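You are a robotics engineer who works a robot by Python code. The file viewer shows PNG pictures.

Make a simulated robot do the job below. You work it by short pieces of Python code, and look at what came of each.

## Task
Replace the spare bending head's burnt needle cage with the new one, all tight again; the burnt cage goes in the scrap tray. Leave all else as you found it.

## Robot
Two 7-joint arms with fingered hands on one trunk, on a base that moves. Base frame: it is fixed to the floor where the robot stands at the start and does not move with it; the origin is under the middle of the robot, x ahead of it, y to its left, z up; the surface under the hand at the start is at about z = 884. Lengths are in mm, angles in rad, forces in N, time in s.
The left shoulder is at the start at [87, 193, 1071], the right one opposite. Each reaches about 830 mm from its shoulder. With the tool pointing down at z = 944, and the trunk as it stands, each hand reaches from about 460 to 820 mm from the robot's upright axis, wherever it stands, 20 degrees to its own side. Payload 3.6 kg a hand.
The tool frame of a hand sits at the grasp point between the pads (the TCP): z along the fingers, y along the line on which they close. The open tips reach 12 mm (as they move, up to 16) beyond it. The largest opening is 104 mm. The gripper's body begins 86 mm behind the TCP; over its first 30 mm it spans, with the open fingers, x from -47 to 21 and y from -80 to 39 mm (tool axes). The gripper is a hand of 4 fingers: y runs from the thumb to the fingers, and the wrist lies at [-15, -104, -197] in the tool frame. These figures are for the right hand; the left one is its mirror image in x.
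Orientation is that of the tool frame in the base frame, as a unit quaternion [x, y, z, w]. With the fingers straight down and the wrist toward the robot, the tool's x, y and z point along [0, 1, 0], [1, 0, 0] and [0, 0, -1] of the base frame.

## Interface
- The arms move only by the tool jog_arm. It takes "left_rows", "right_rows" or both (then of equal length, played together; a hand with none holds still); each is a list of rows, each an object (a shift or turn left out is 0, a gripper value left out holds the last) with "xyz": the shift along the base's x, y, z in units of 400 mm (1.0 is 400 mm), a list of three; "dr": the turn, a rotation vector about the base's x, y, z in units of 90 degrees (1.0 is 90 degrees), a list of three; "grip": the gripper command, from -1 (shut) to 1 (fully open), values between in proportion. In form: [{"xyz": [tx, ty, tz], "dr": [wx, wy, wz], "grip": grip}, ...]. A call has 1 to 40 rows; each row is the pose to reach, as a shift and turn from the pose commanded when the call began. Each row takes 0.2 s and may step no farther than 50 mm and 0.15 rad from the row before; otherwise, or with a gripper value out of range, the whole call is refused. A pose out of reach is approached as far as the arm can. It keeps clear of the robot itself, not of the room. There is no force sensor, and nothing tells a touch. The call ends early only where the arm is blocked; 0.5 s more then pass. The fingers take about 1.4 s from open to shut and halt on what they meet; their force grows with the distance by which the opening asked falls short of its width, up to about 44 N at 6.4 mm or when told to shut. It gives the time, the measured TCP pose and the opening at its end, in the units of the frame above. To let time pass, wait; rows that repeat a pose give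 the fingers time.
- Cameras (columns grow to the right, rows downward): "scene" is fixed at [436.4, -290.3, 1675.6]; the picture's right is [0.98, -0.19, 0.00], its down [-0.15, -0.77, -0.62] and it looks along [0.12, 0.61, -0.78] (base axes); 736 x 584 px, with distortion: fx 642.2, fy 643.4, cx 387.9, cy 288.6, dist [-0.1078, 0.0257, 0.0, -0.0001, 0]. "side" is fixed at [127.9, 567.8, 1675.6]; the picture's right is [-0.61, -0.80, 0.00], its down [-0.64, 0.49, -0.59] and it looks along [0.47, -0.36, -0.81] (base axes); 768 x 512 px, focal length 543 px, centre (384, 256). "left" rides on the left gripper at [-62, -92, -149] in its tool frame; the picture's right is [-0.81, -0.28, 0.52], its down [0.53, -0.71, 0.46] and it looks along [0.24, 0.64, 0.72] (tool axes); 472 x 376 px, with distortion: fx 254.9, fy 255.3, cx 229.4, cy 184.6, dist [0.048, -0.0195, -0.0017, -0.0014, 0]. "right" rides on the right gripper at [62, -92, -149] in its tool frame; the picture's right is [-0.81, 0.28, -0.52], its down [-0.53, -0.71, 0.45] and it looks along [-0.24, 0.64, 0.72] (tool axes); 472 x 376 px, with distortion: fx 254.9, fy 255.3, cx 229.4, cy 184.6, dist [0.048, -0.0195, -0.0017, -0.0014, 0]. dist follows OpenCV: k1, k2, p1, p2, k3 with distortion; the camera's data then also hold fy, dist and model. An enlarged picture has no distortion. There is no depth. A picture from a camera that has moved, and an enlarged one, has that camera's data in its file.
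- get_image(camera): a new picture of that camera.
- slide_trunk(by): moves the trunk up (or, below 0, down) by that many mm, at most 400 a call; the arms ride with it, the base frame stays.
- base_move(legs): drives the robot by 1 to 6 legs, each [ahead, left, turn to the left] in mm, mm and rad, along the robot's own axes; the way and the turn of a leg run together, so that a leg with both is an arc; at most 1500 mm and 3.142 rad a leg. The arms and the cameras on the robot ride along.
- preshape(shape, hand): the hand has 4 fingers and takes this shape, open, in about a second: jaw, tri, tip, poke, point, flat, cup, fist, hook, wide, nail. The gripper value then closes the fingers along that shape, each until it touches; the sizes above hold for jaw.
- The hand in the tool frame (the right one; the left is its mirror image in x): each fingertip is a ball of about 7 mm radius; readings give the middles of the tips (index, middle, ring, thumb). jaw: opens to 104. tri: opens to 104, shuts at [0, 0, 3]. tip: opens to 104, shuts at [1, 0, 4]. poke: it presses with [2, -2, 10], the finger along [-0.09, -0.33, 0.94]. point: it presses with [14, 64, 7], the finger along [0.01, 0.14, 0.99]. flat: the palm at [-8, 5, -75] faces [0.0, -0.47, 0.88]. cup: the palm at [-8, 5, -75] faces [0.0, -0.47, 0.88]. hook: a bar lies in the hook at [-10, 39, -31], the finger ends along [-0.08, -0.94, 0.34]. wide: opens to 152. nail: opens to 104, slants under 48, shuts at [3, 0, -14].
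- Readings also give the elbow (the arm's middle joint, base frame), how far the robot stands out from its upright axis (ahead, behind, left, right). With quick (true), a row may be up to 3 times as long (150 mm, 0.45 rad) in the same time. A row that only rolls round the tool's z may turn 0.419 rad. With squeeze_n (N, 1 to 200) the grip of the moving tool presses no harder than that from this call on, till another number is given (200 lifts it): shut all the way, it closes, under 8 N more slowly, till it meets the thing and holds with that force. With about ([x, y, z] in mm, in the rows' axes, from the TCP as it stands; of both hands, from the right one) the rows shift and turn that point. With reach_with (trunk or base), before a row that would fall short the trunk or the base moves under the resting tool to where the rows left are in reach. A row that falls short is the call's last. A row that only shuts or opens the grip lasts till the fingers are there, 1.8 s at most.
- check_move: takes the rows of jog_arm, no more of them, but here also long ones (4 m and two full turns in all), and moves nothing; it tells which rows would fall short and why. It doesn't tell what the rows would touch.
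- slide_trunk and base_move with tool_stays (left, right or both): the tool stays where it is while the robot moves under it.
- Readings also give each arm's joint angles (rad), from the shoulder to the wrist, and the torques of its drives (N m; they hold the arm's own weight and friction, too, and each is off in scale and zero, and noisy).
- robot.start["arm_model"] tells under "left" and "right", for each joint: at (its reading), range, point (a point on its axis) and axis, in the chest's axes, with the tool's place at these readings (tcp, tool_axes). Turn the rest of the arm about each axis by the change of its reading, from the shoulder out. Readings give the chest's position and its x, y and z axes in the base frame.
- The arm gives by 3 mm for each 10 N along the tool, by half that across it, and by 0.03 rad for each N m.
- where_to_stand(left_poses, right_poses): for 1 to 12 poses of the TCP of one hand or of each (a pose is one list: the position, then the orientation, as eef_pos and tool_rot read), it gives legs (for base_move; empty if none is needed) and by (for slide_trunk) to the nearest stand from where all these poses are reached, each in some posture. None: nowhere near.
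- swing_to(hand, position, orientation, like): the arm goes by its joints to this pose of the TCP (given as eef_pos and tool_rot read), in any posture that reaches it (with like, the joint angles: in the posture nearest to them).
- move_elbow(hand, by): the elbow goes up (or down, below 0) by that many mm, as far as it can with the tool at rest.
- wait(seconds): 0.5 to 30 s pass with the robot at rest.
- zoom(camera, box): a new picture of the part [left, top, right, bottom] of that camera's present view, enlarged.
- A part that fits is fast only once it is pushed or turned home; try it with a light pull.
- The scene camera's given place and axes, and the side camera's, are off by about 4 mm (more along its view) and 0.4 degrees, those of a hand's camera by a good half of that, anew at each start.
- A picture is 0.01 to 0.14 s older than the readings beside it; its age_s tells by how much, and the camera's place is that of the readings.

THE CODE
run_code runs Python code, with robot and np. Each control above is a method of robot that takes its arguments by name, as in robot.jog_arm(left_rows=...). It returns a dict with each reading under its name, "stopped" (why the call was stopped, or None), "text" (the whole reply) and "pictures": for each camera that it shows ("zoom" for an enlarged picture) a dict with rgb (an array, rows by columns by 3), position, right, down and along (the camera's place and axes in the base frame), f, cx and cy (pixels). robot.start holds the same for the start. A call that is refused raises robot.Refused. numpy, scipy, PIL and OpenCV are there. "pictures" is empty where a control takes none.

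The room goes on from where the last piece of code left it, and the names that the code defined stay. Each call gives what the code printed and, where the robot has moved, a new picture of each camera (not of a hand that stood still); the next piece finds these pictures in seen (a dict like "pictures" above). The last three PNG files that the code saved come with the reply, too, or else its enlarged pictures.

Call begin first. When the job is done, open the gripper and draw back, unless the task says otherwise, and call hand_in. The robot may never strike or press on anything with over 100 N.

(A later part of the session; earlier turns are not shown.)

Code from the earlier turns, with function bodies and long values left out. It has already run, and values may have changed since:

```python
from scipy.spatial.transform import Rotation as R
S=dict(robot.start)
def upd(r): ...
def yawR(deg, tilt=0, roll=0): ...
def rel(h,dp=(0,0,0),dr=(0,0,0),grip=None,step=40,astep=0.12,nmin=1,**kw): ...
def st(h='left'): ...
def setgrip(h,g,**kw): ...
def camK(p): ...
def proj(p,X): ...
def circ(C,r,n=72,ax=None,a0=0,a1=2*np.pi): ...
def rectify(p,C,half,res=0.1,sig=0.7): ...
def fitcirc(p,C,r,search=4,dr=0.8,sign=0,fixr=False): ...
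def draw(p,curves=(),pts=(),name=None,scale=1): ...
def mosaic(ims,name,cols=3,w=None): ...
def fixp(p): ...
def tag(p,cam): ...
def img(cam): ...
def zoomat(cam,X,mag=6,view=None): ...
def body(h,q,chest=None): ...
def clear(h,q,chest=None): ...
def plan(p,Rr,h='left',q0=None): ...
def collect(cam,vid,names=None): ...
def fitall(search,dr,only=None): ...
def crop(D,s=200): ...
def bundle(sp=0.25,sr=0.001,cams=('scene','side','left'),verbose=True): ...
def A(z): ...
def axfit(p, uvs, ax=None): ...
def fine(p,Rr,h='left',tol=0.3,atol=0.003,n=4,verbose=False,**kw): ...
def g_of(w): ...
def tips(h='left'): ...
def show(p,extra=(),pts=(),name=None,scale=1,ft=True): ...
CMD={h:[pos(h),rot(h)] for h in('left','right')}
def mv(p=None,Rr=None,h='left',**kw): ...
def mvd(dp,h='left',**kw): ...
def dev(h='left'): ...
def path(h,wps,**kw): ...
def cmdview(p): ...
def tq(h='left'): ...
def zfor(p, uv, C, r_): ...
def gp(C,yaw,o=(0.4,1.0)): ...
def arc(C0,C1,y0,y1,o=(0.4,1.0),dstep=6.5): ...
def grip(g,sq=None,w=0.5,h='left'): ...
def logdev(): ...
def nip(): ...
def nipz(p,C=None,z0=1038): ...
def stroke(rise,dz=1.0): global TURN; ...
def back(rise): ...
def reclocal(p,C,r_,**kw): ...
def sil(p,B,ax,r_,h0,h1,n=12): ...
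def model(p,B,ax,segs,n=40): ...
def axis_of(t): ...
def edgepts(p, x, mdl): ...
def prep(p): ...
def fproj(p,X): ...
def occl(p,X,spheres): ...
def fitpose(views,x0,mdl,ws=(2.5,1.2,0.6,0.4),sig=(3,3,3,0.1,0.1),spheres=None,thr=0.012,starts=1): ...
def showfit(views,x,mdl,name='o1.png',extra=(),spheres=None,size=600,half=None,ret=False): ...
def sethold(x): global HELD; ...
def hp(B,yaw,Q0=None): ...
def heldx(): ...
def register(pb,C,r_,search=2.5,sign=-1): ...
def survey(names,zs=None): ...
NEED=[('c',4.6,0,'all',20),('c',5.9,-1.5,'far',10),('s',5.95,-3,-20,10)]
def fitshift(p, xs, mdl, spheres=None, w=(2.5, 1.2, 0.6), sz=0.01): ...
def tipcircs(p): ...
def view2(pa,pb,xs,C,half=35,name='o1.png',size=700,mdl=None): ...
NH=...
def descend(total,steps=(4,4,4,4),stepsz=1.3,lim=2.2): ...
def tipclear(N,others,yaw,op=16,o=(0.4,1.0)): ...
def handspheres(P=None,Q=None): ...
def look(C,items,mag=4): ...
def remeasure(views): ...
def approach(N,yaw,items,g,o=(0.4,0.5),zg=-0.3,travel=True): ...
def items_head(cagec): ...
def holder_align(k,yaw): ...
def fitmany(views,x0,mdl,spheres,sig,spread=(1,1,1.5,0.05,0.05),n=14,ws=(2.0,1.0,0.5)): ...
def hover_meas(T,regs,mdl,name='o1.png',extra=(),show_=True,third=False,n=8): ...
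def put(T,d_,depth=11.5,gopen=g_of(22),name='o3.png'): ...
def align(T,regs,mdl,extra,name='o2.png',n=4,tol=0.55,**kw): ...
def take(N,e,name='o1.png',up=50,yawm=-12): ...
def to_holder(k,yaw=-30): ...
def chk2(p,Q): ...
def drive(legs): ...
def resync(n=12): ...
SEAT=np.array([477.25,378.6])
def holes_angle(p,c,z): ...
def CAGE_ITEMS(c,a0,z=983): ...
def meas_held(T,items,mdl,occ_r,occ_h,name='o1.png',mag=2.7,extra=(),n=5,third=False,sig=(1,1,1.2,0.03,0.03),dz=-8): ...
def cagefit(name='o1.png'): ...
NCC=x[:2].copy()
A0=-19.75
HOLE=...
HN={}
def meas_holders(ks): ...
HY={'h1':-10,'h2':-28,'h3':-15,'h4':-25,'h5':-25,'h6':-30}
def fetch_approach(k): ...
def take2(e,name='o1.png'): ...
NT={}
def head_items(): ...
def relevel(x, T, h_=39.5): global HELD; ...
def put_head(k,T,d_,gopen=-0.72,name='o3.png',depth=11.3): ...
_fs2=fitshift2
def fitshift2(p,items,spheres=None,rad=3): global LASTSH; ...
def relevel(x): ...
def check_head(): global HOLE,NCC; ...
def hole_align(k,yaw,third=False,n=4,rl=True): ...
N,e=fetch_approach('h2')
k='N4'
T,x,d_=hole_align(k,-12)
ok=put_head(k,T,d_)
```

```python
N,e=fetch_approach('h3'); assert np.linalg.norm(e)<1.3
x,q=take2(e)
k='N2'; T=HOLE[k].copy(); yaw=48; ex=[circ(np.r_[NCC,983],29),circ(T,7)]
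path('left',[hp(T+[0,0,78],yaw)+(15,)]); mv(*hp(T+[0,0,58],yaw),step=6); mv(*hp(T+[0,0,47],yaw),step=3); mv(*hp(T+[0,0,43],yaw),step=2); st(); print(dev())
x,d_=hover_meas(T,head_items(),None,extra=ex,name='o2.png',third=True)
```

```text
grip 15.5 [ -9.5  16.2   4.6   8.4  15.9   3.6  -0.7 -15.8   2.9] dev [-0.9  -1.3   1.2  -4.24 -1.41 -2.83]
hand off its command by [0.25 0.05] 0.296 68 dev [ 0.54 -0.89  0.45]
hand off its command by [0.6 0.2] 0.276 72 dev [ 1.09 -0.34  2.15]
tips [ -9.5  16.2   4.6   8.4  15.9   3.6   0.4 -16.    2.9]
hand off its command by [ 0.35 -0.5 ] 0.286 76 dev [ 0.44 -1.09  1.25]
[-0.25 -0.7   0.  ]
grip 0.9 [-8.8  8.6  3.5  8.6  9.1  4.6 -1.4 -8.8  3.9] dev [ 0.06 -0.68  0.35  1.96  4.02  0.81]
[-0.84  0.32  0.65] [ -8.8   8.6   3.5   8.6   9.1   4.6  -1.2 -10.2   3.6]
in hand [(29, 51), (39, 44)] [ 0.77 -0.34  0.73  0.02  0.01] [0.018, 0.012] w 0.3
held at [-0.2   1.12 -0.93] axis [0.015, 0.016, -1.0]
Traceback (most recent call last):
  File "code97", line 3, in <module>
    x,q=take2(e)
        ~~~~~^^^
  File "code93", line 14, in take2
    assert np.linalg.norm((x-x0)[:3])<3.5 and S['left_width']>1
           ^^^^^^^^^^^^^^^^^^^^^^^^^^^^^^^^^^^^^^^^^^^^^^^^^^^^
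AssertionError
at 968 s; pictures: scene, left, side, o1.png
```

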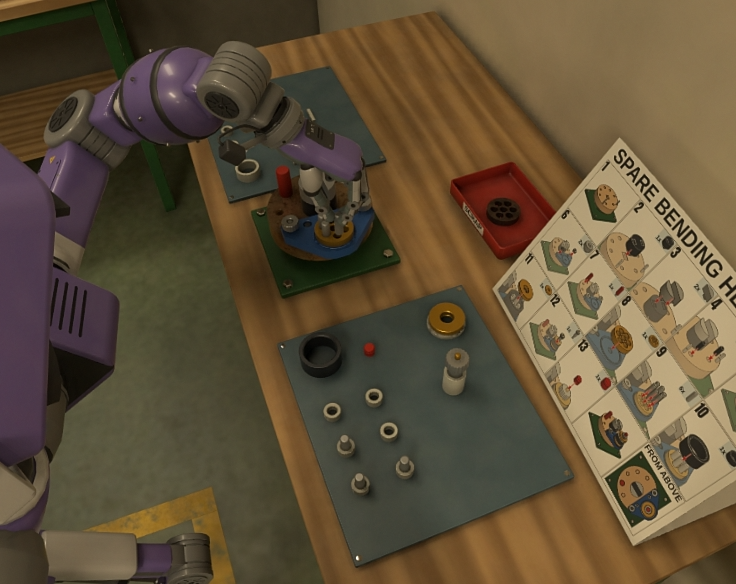

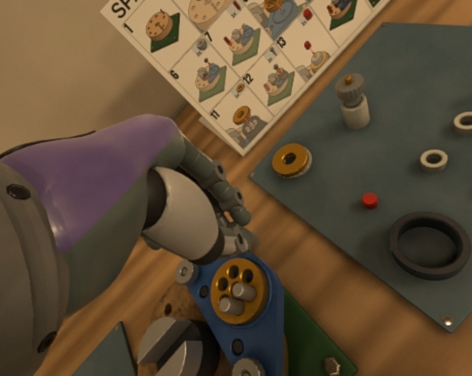

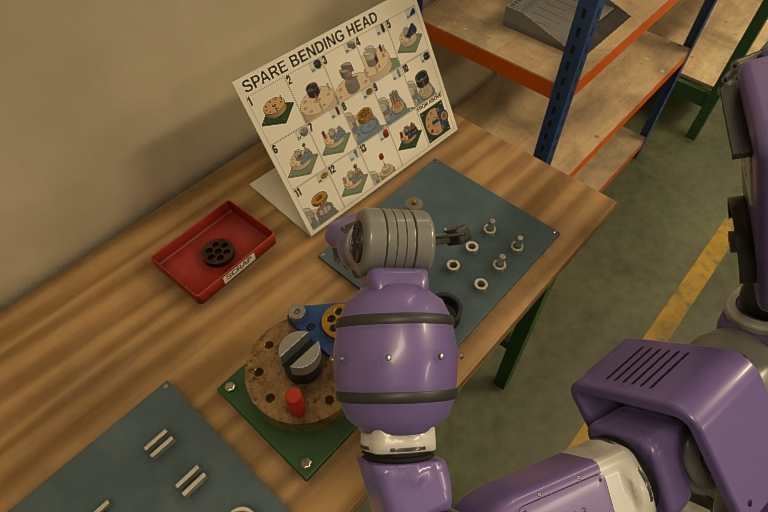

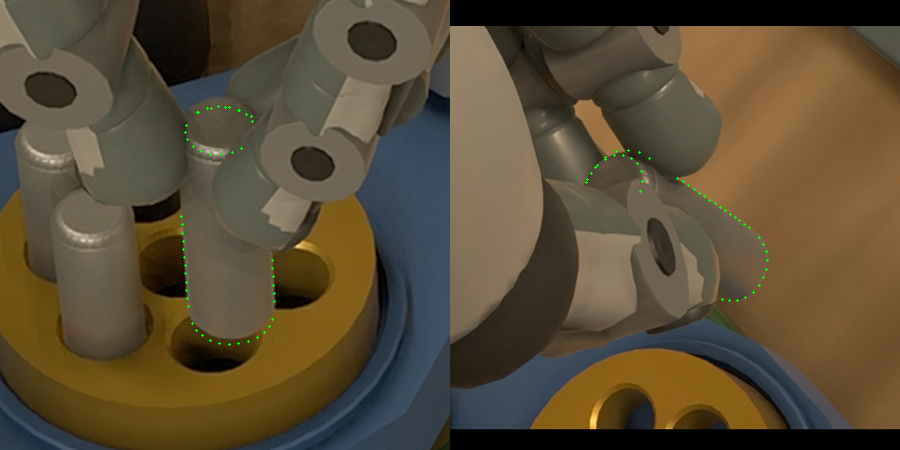

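```python
def take2(e,name='o1.png'):
    if np.hypot(*e[:2])>0.3: mvd((-e[0]*0.7,-e[1]*0.7,0))
    grip(-1,6,w=1.0)
    mvd((0,0,14),step=2); print(dev()[:3],tips()[[0,1,3]].ravel())
    mvd((0,0,30),step=6)
    P=CMD['left'][0]
    path('left',[(np.r_[P[:2],1030],None,20),(np.array([480,330,1060.]),yawR(-10),22)]); mvd((0,0,-3),step=1.5); upd(robot.wait(seconds=0.5))
    P,Q=CMD['left']; x0=np.r_[P+Q.apply([0,0.3,-0.2]),0,0]
    pa=zoomat('scene',x0[:3]-[0,0,18]); pb=cmdview(zoomat('left',x0[:3]-[0,0,18],5)); hs=handspheres()
    _,x,q=fitmany([pa,pb],x0,NH,hs,(1,1,1,0.05,0.05),spread=(.7,.7,1,.03,.03),n=10)[0]; print('in hand',q,x-x0,np.round(x[3:],3).tolist(),'w',S['left_width'])
    showfit([pa,pb],x,NH,spheres=hs,size=450,half=30,name=name)
    x[2]=np.clip(x[2],x0[2]-1.5,x0[2]+1.5); sethold(x)
    assert np.linalg.norm((x-x0)[:3])<3.5 and tips()[0,1]-tips()[3,1]>12
    return x,q
def prehover(k,yaw):
    T=HOLE[k].copy(); ex=[circ(np.r_[NCC,983],29),circ(T,7)]
    path('left',[hp(T+[0,0,78],-5)+(15,)]); mv(*hp(T+[0,0,58],-5),step=6); mv(*hp(T+[0,0,46],-5),step=3)
    x,d_=hover_meas(T,head_items(),None,extra=ex,name='o1.png'); sethold(np.r_[x[:3]+LASTSH,x[3:]])
    mv(*hp(T+[0,0,50],-5),step=2,astep=0.02)
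    n=int(abs(yaw+5)/6)+1
    path('left',[hp(T+[0,0,50],-5+(yaw+5)*i/n) for i in range(1,n+1)]); mv(*hp(T+[0,0,43],yaw),step=2); st(); print(dev())
    x,d_=hover_meas(T,head_items(),None,extra=ex,name='o2.png',third=True)
    return T,x,d_,ex
k='N2'; T,x,d_,ex=prehover(k,48)
```

```text
hand off [0.45 0.6 ] 0.29 fit [(47, 51), (40, 44)] bottom-target [0.43 0.03 9.84] tilt [-0.002, 0.006] vs held [-0.07 -0.37 -0.17]
held at [-0.58  1.07 -0.77] axis [0.021, 0.014, -1.0]
left t 975.9 pos [ 479.8  362.4 1026.1] yaw 47.7 zax [-0.007, 0.02, -1.0] w 0.3 q [-0.37  1.9   1.38  2.05  1.24 -1.84  1.48]
[ 0.85 -0.14  0.87 -4.54  1.11 -5.3 ]
hand off [-0.3  1.5] 0.34 fit [(45, 47), (41, 44), (28, 48)] bottom-target [-0.48  1.29  7.27] tilt [0.004, 0.003] vs held [-0.05 -0.09  0.27]
at 976 s; pictures: scene, left, side, o1.png, o2.png
```

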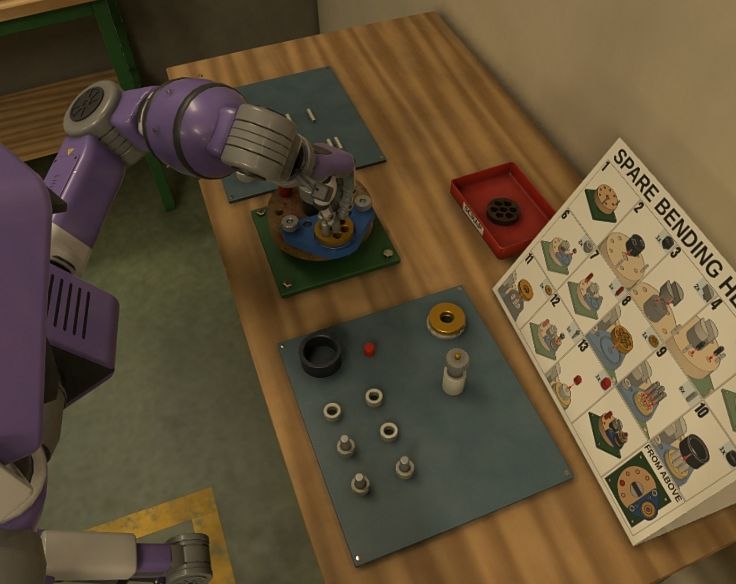

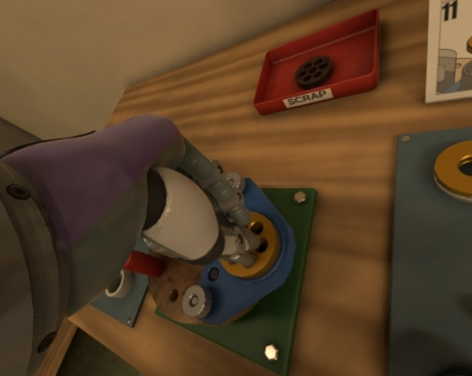

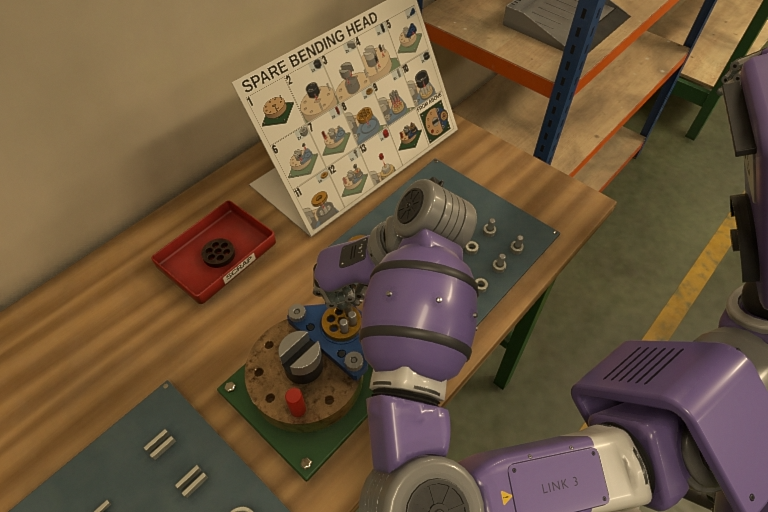

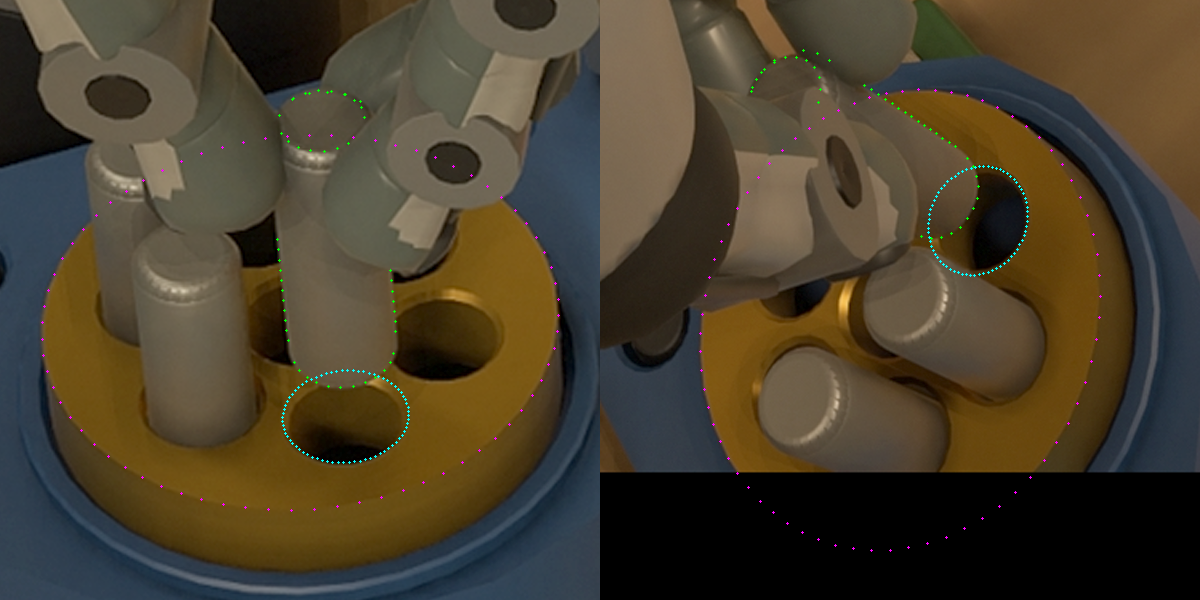

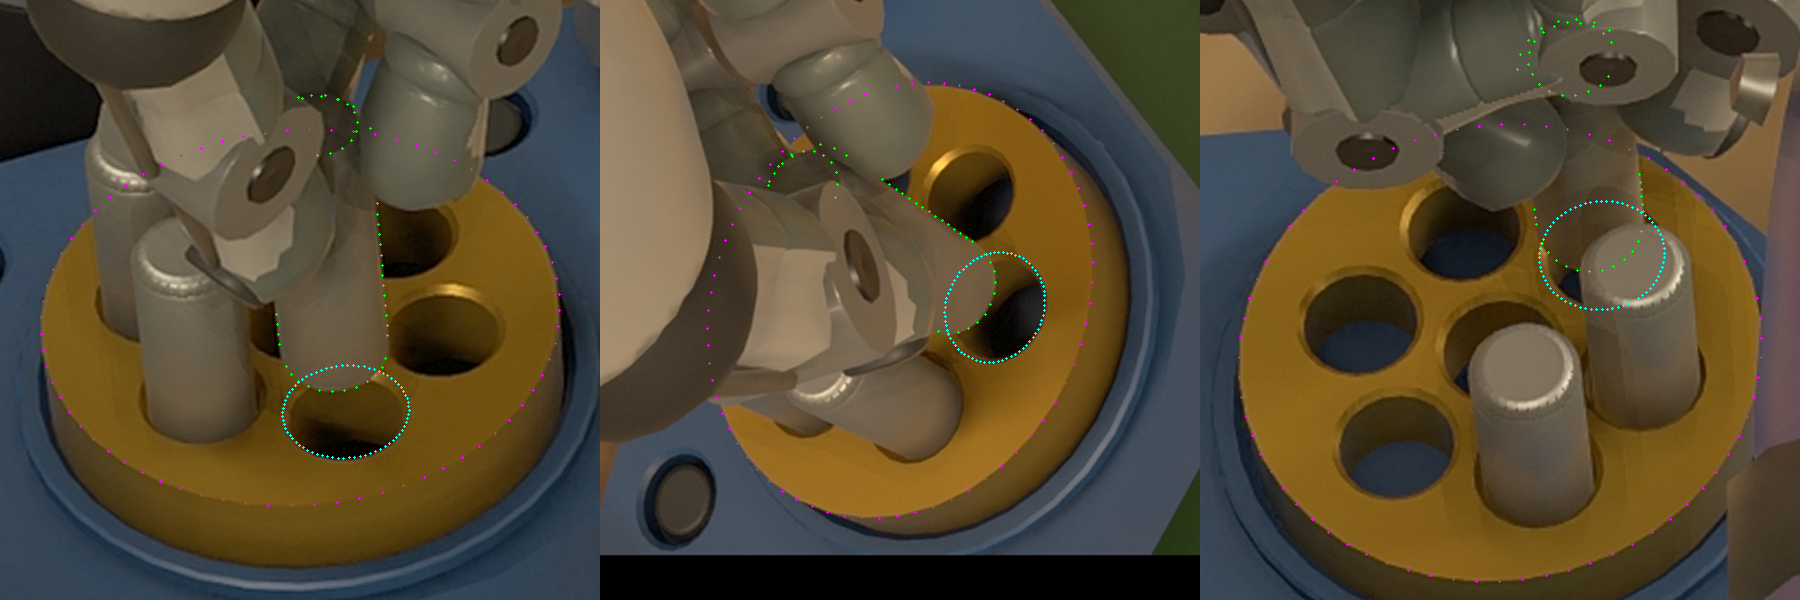

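```python
x,d_=align(T,head_items(),None,ex,tol=0.6,third=True,n=4)
print(d_, dev())
```

```text
hand off [-0.25  1.55] 0.33 fit [(44, 47), (40, 44), (29, 47)] bottom-target [-0.49  1.27  7.36] tilt [0.005, 0.011] vs held [-0.06  0.11  0.35]
hand off [0.2 1. ] 0.32 fit [(44, 46), (39, 44), (33, 49)] bottom-target [0.3  0.07 3.51] tilt [0.008, 0.003] vs held [0.04 0.05 0.01]
[0.3  0.07 3.51] [ 1.21 -0.56  1.27 -0.81 -0.32 -5.33]
at 979 s; pictures: scene, left, side, o2.png
```

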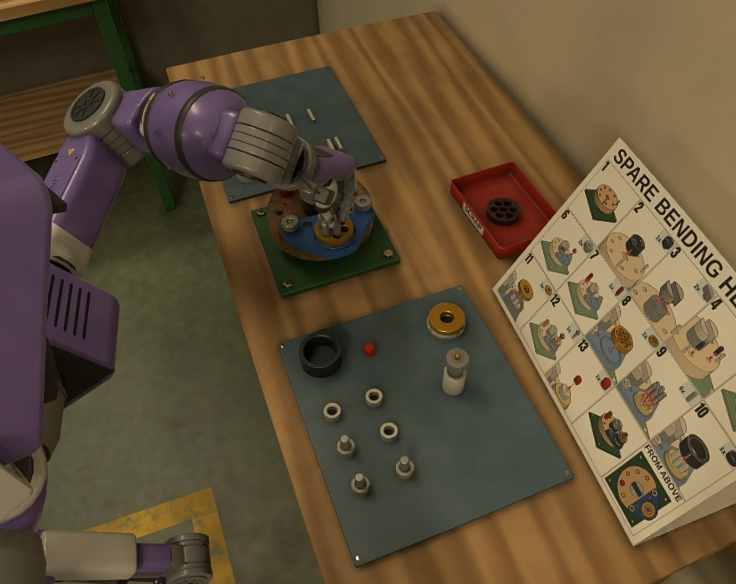

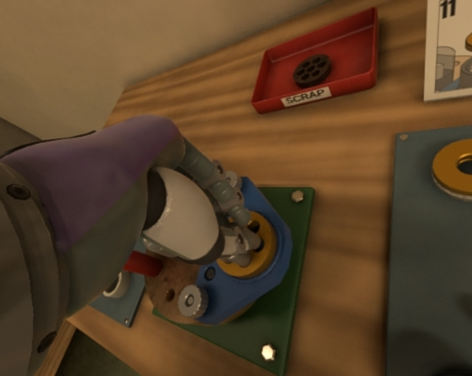

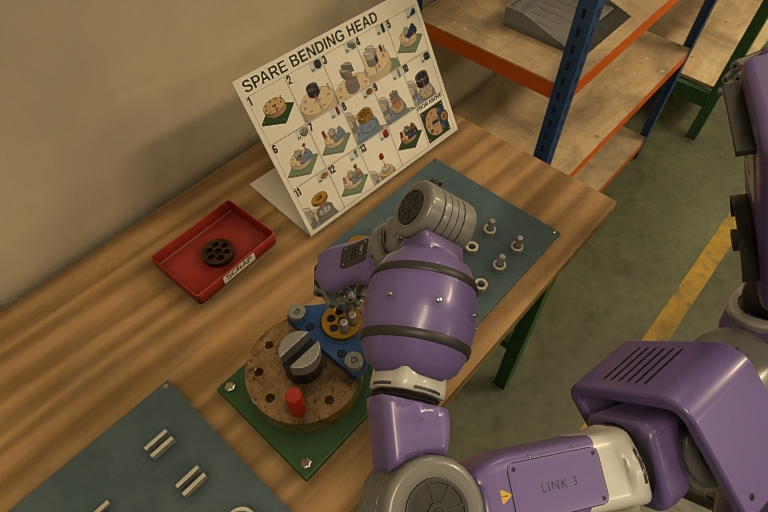

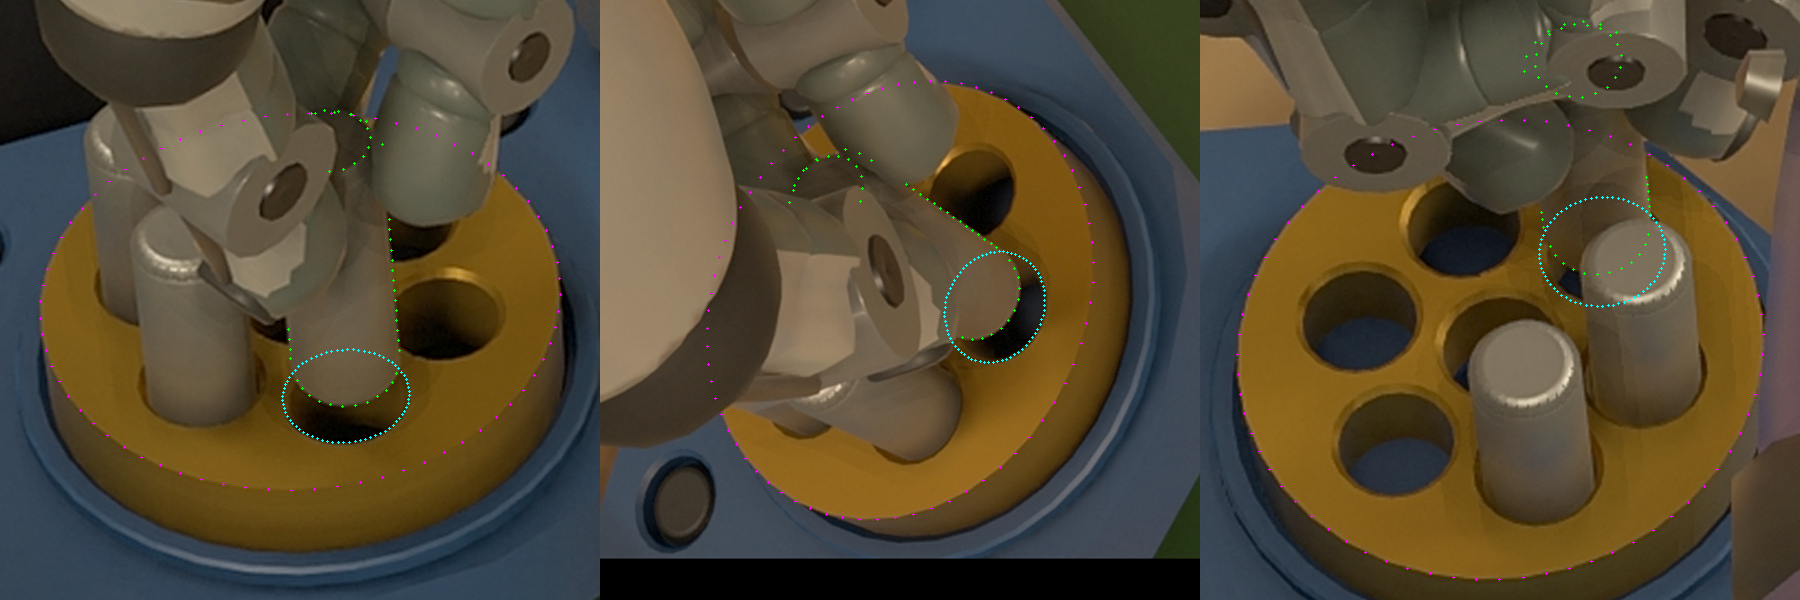

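```python
ok=descend(d_[2]+11.3,lim=2.4); print(ok)
x,d2=hover_meas(T,head_items(),None,extra=ex,name='o3.png',n=4,third=True)
```

```text
down 4 [2.01 0.04 1.37] [-8.8  8.6  3.5  8.1  8.8  4.5 -1.  -9.   4.3]
  down 8 [0.91 0.84 1.57] [-8.8  8.6  3.5  8.1  8.8  4.5 -1.  -9.   4.3]
  down 12 [ 1.31 -0.96  1.27] [-8.8  8.6  3.5  9.1  8.7  5.  -0.2 -8.8  3.6]
  down 14.8 [1.11 0.34 1.48] [-8.8  8.6  3.5  9.1  8.7  5.  -0.2 -8.8  3.6]
True
hand off [0.05 0.9 ] 0.34 fit [(37, 49), (33, 47), (28, 46)] bottom-target [ -0.99  -2.41 -10.5 ] tilt [0.048, 0.083] vs held [0.36 0.53 0.65]
at 983 s; pictures: scene, left, side, o3.png
```

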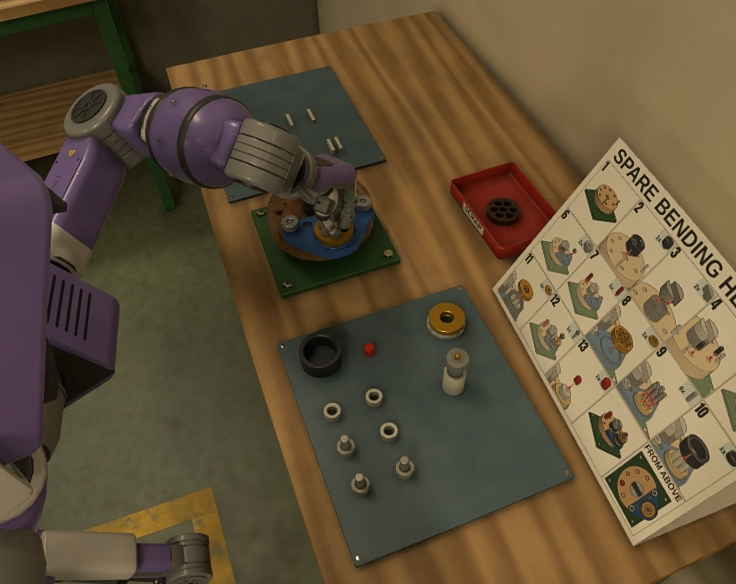

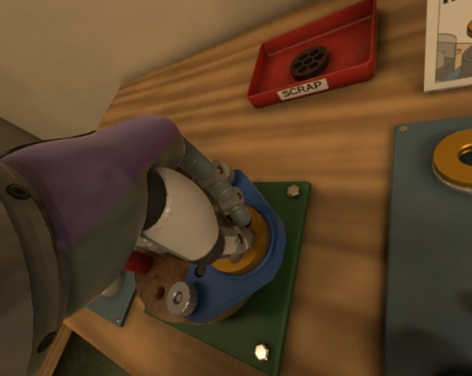

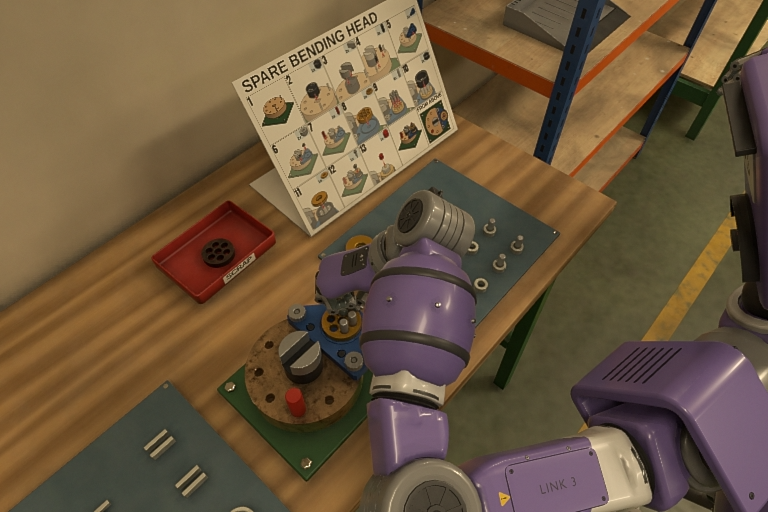

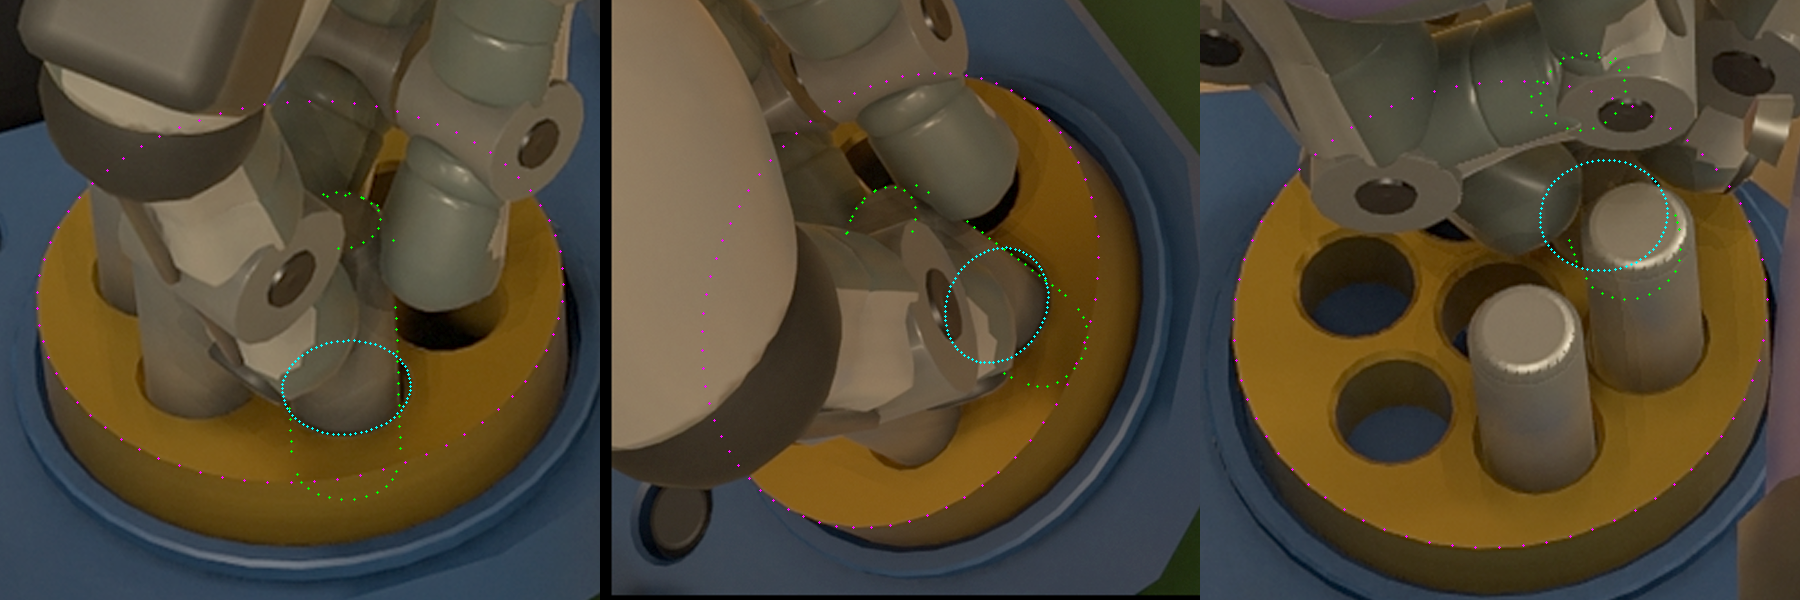

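```python
grip(-0.72,w=0.8); print(tips()[[0,1,3]].ravel())
mvd((0,0,14),step=2); mvd((0,0,40),step=10)
NT[k]=np.r_[T[:2],1007.3,0,0]
pa,ps=check_head()
view2(pa,ps,list(NT.values()),A(995),size=600,name='o1.png')
```

```text
grip 13.8 [ -9.6  14.    4.5   9.   15.3   4.7   0.1 -15.3   2.9] dev [ 1.01  0.44  1.48 -0.81 -0.32 -5.33]
[ -9.6  14.    4.5   9.   15.3   4.7   0.1 -15.3   2.9]
cage [-0.01  0.17] moved [-0.02  0.09] [(57, 60), (55, 60)] angle -19.75
N5 [-0.45  0.38 24.4 ] [(41, 50), (36, 50)]
N4 [-0.26 -0.51 24.34] [(46, 50), (44, 50)]
N2 [-0.09 -0.21 24.18] [(45, 50), (38, 50)]
at 990 s; pictures: scene, left, side, o1.png
```

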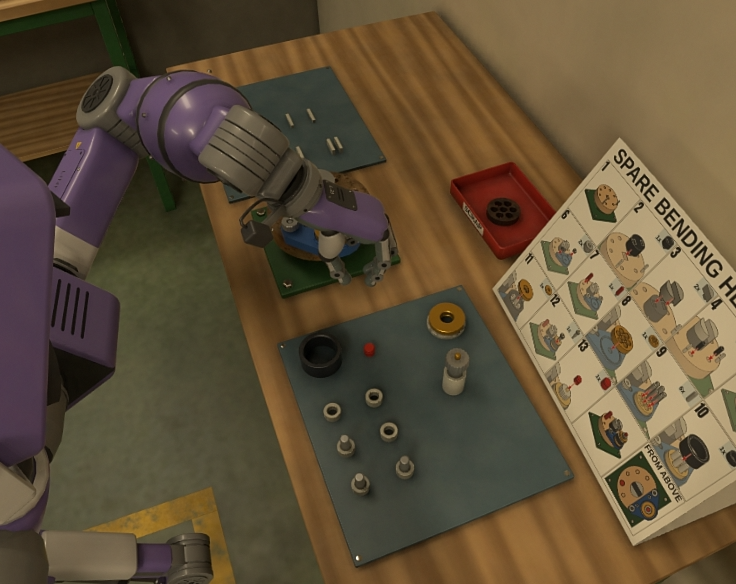

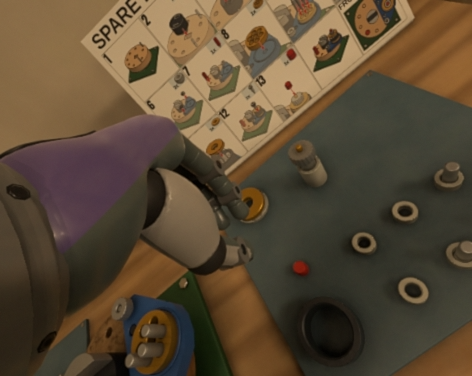

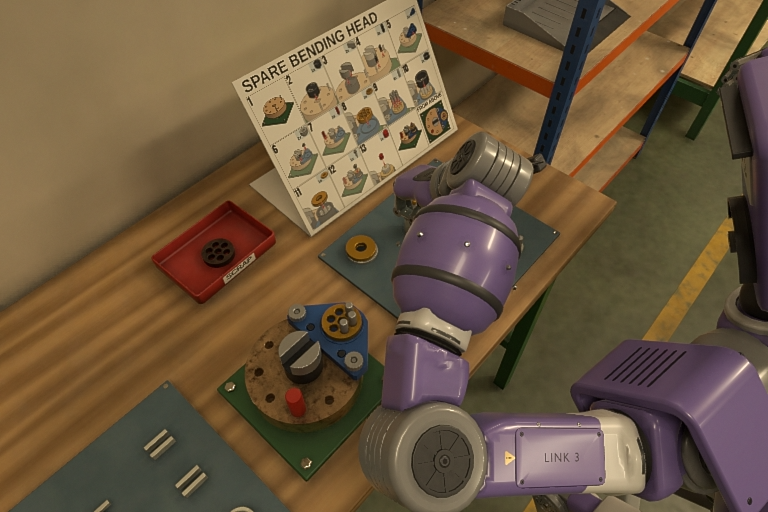

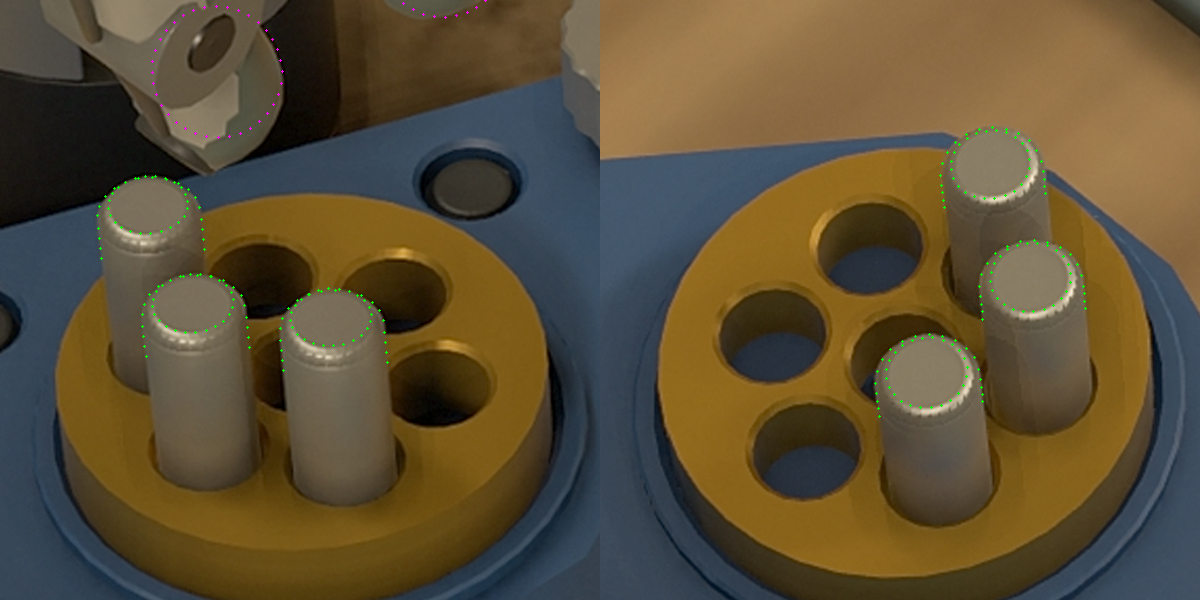

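```python
print({k_:np.round(v,2).tolist() for k_,v in HN.items()}, HY)
N,e=fetch_approach('h4')
```

```text
{'h1': [493.53, 135.84, 923.77, 0.01, -0.03], 'h2': [433.52, 125.63, 923.69, 0.01, -0.04], 'h3': [502.25, 81.84, 923.85, 0.01, -0.03], 'h4': [443.39, 70.36, 924.08, 0.01, -0.04], 'h5': [511.97, 27.94, 923.82, 0.01, -0.03], 'h6': [453.1, 16.51, 924.08, -0.0, -0.02]} {'h1': -10, 'h2': -28, 'h3': -15, 'h4': -25, 'h5': -25, 'h6': -30}
grip 15.4 [ -9.   14.7   4.1   9.2  16.2   4.5   0.4 -17.5   3.5] dev [ 0.3  -0.4   1.7  -2.83  2.83 -2.83]
hand off its command by [ 1.35 -0.15] 0.313 72 dev [ 1.23 -1.01  1.72]
hand off its command by [ 0.55 -0.45] 0.286 78 dev [-0.62 -0.76  0.72]
tips [ -8.9  16.2   4.4   9.2  16.2   4.5   0.4 -17.5   3.5]
hand off its command by [ 1.25 -0.7 ] 0.283 83 dev [ 1.58 -0.56  2.22]
[ 0.7  -0.25  0.  ]
at 1001 s; pictures: scene, left, side, o1.png
```

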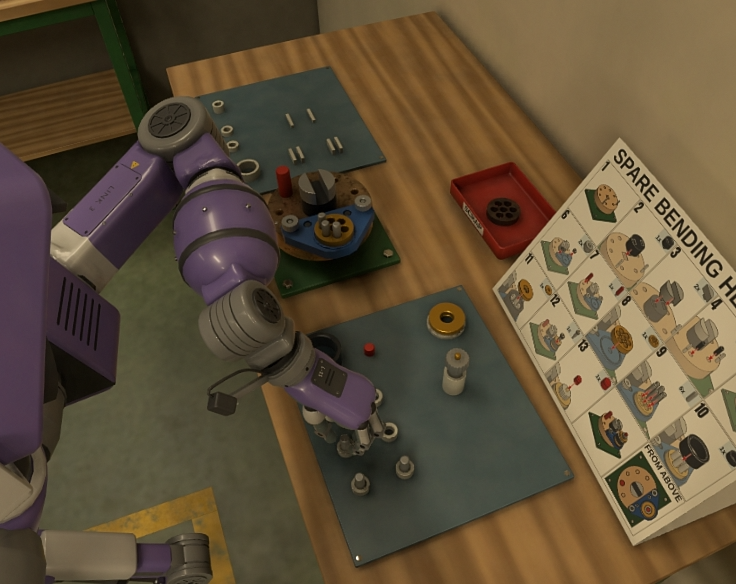

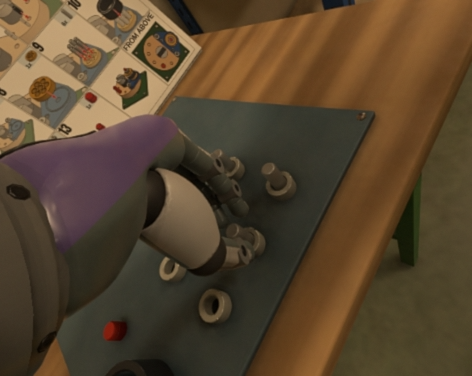

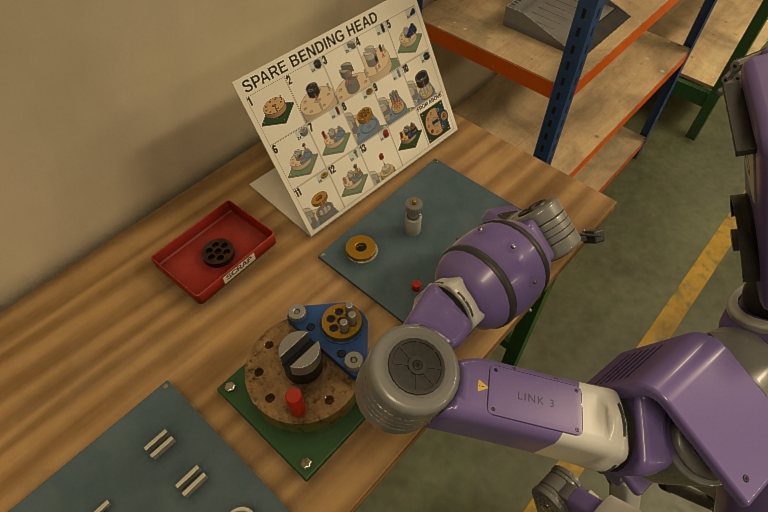

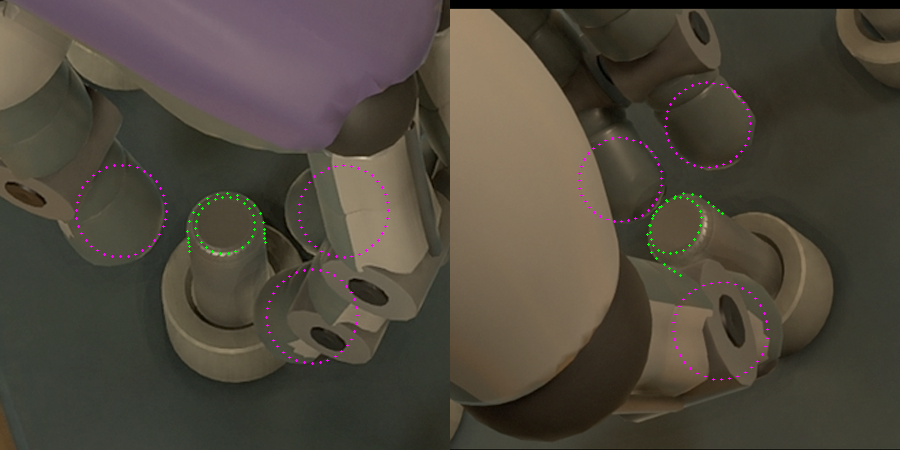

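```python
x,q=take2(e)
k='N3'
T,x,d_=hole_align(k,-30)
```

```text
grip 0.1 [-8.9  7.9  4.5  9.3 11.2  4.8 -1.5 -8.9  4.7] dev [ 0.97  0.37  1.92 -2.76  0.61 -1.16]
[ 0.27 -0.53  1.32] [-8.9  7.9  4.5  9.3 11.2  4.8 -1.5 -8.9  4.7]
in hand [(37, 45), (30, 38)] [1.79 1.   0.01 0.04 0.01] [0.038, 0.014] w 0.0
held at [ 1.3   1.88 -0.21] axis [0.02, 0.035, -0.999]
left t 1015.9 pos [ 473.   393.7 1026.3] yaw -30.2 zax [0.037, 0.0, -0.999] w 0.9 q [-0.34  1.63  1.4   1.76  1.85 -1.36 -0.24]
[ 0.88 -0.63  0.6   0.73  3.52 -2.69]
hand off [ 0.8 -0. ] 0.32 fit [(34, 35), (36, 39)] bottom-target [1.13 0.05 6.84] tilt [0.007, -0.015] vs held [ 0.57 -0.51 -0.16]
held at [ 1.14  2.62 -0.02] axis [0.01, 0.048, -0.999]
hand off [ 0.1  -0.35] 0.33 fit [(34, 35), (36, 39)] bottom-target [ 0.51 -0.31  6.93] tilt [-0.006, 0.001] vs held [-0.14  0.04  0.09]
hand off [1.1 0.1] 0.33 fit [(33, 34), (35, 39)] bottom-target [0.76 0.29 3.72] tilt [0.006, 0.007] vs held [-0.09  0.16  0.38]
hand off [ 0.5  -0.45] 0.33 fit [(32, 34), (33, 39)] bottom-target [-0.18 -0.18  2.42] tilt [0.003, -0.007] vs held [ 0.   -0.04  0.11]
at 1020 s; pictures: scene, left, side, o1.png, o2.png
```

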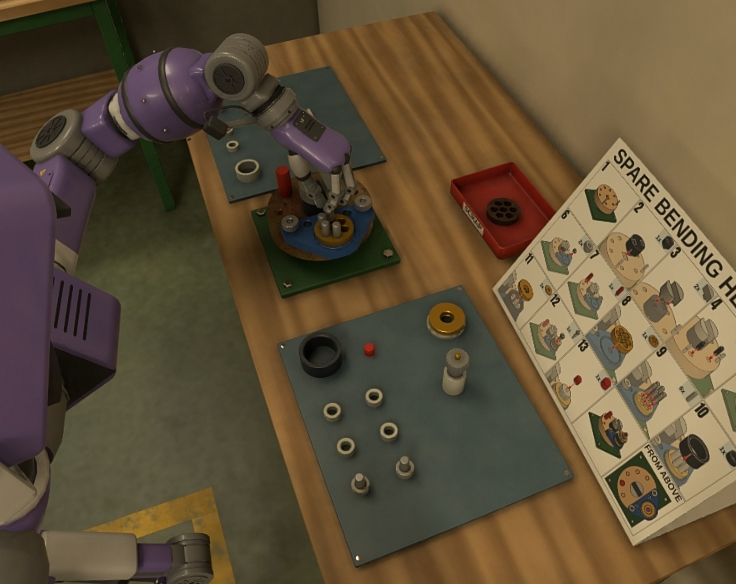

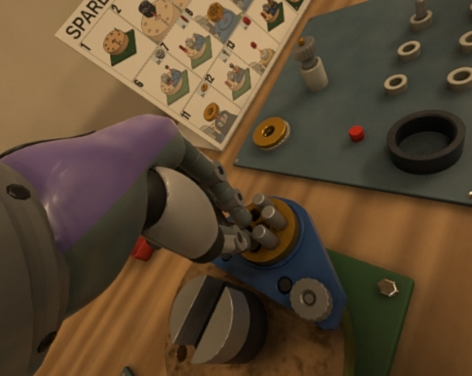

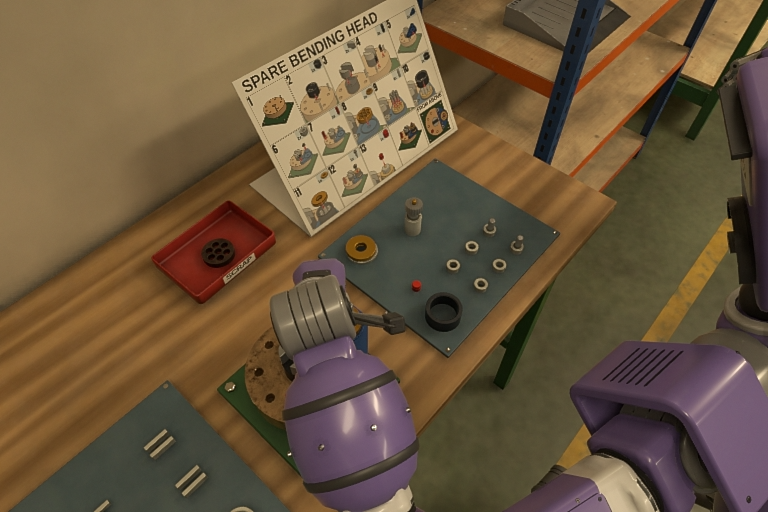

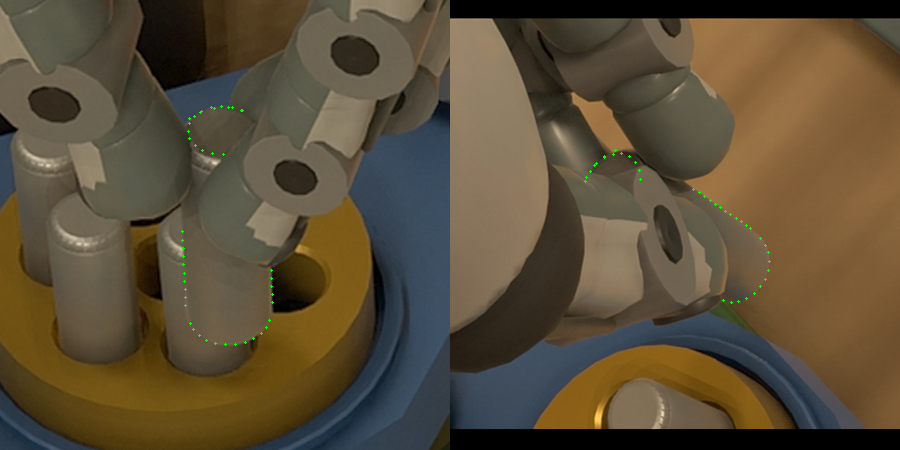

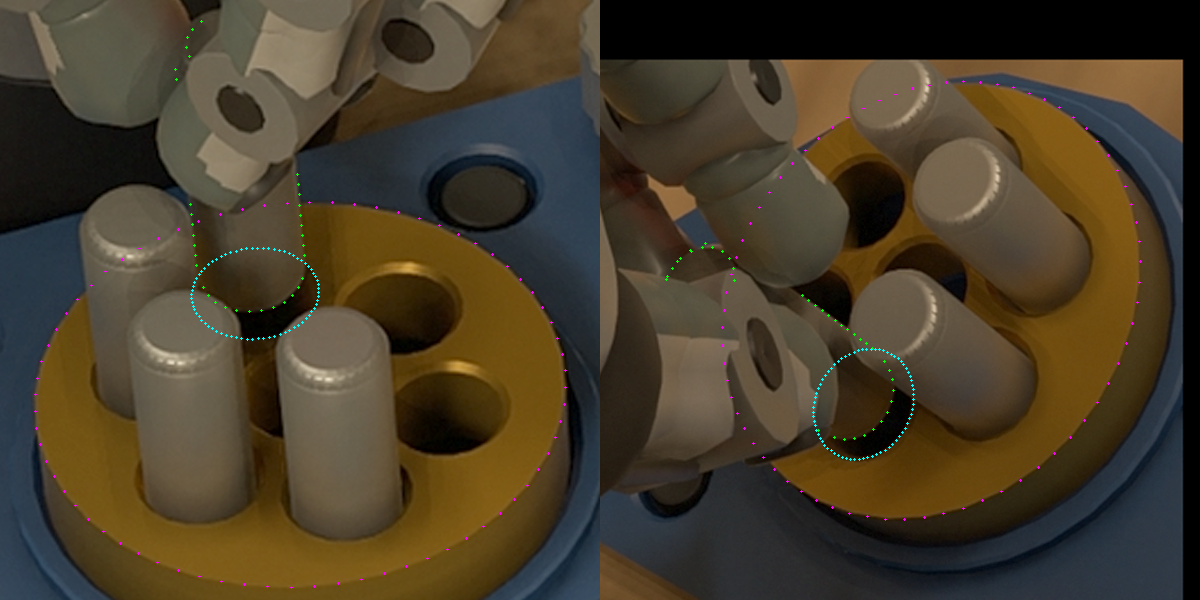

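```python
ok=put_head(k,T,d_); print(ok)
if ok:
    pa,ps=check_head()
    view2(pa,ps,list(NT.values()),A(995),size=600,name='o1.png')
```

```text
down 4 [1.6  0.7  1.04] [-8.9  6.6  4.   9.7 10.7  3.4  0.1 -7.5  3.2]
  down 8 [ 1.7  -0.3   1.24] [-8.9  6.6  4.   9.7 10.7  3.4  0.1 -7.5  3.2]
  down 12 [-1.    1.2   1.34] [-8.9  6.6  4.   9.7 10.7  3.4  0.1 -7.5  3.2]
  down 13.7 [-0.3  -0.7   1.46] [-8.9  6.6  4.   9.7 10.7  3.4  0.1 -7.5  3.2]
hand off [ 0.5  -0.35] 0.28 fit [(19, 33), (24, 36)] bottom-target [  0.55   1.   -12.56] tilt [0.015, -0.045] vs held [ 1.12 -0.33 -1.2 ]
grip 15.0 [ -8.8  14.7   4.3   8.5  14.7   3.8  -0.4 -14.8   2.9] dev [-0.4  -0.7   1.56  4.05  3.13 -4.68]
True
cage [-0.21  0.23] moved [-0.2   0.06] [(55, 60), (57, 60)] angle -21.0
N5 [ 0.09 -0.34 24.41] [(40, 50), (38, 50)]
N4 [ 0.02 -0.82 24.36] [(45, 50), (42, 50)]
N2 [ 0.29 -0.15 24.08] [(44, 50), (40, 50)]
N3 [-0.77  0.02 24.2 ] [(46, 50), (33, 50)]
at 1032 s; pictures: scene, left, side, o3.png, o1.png
```

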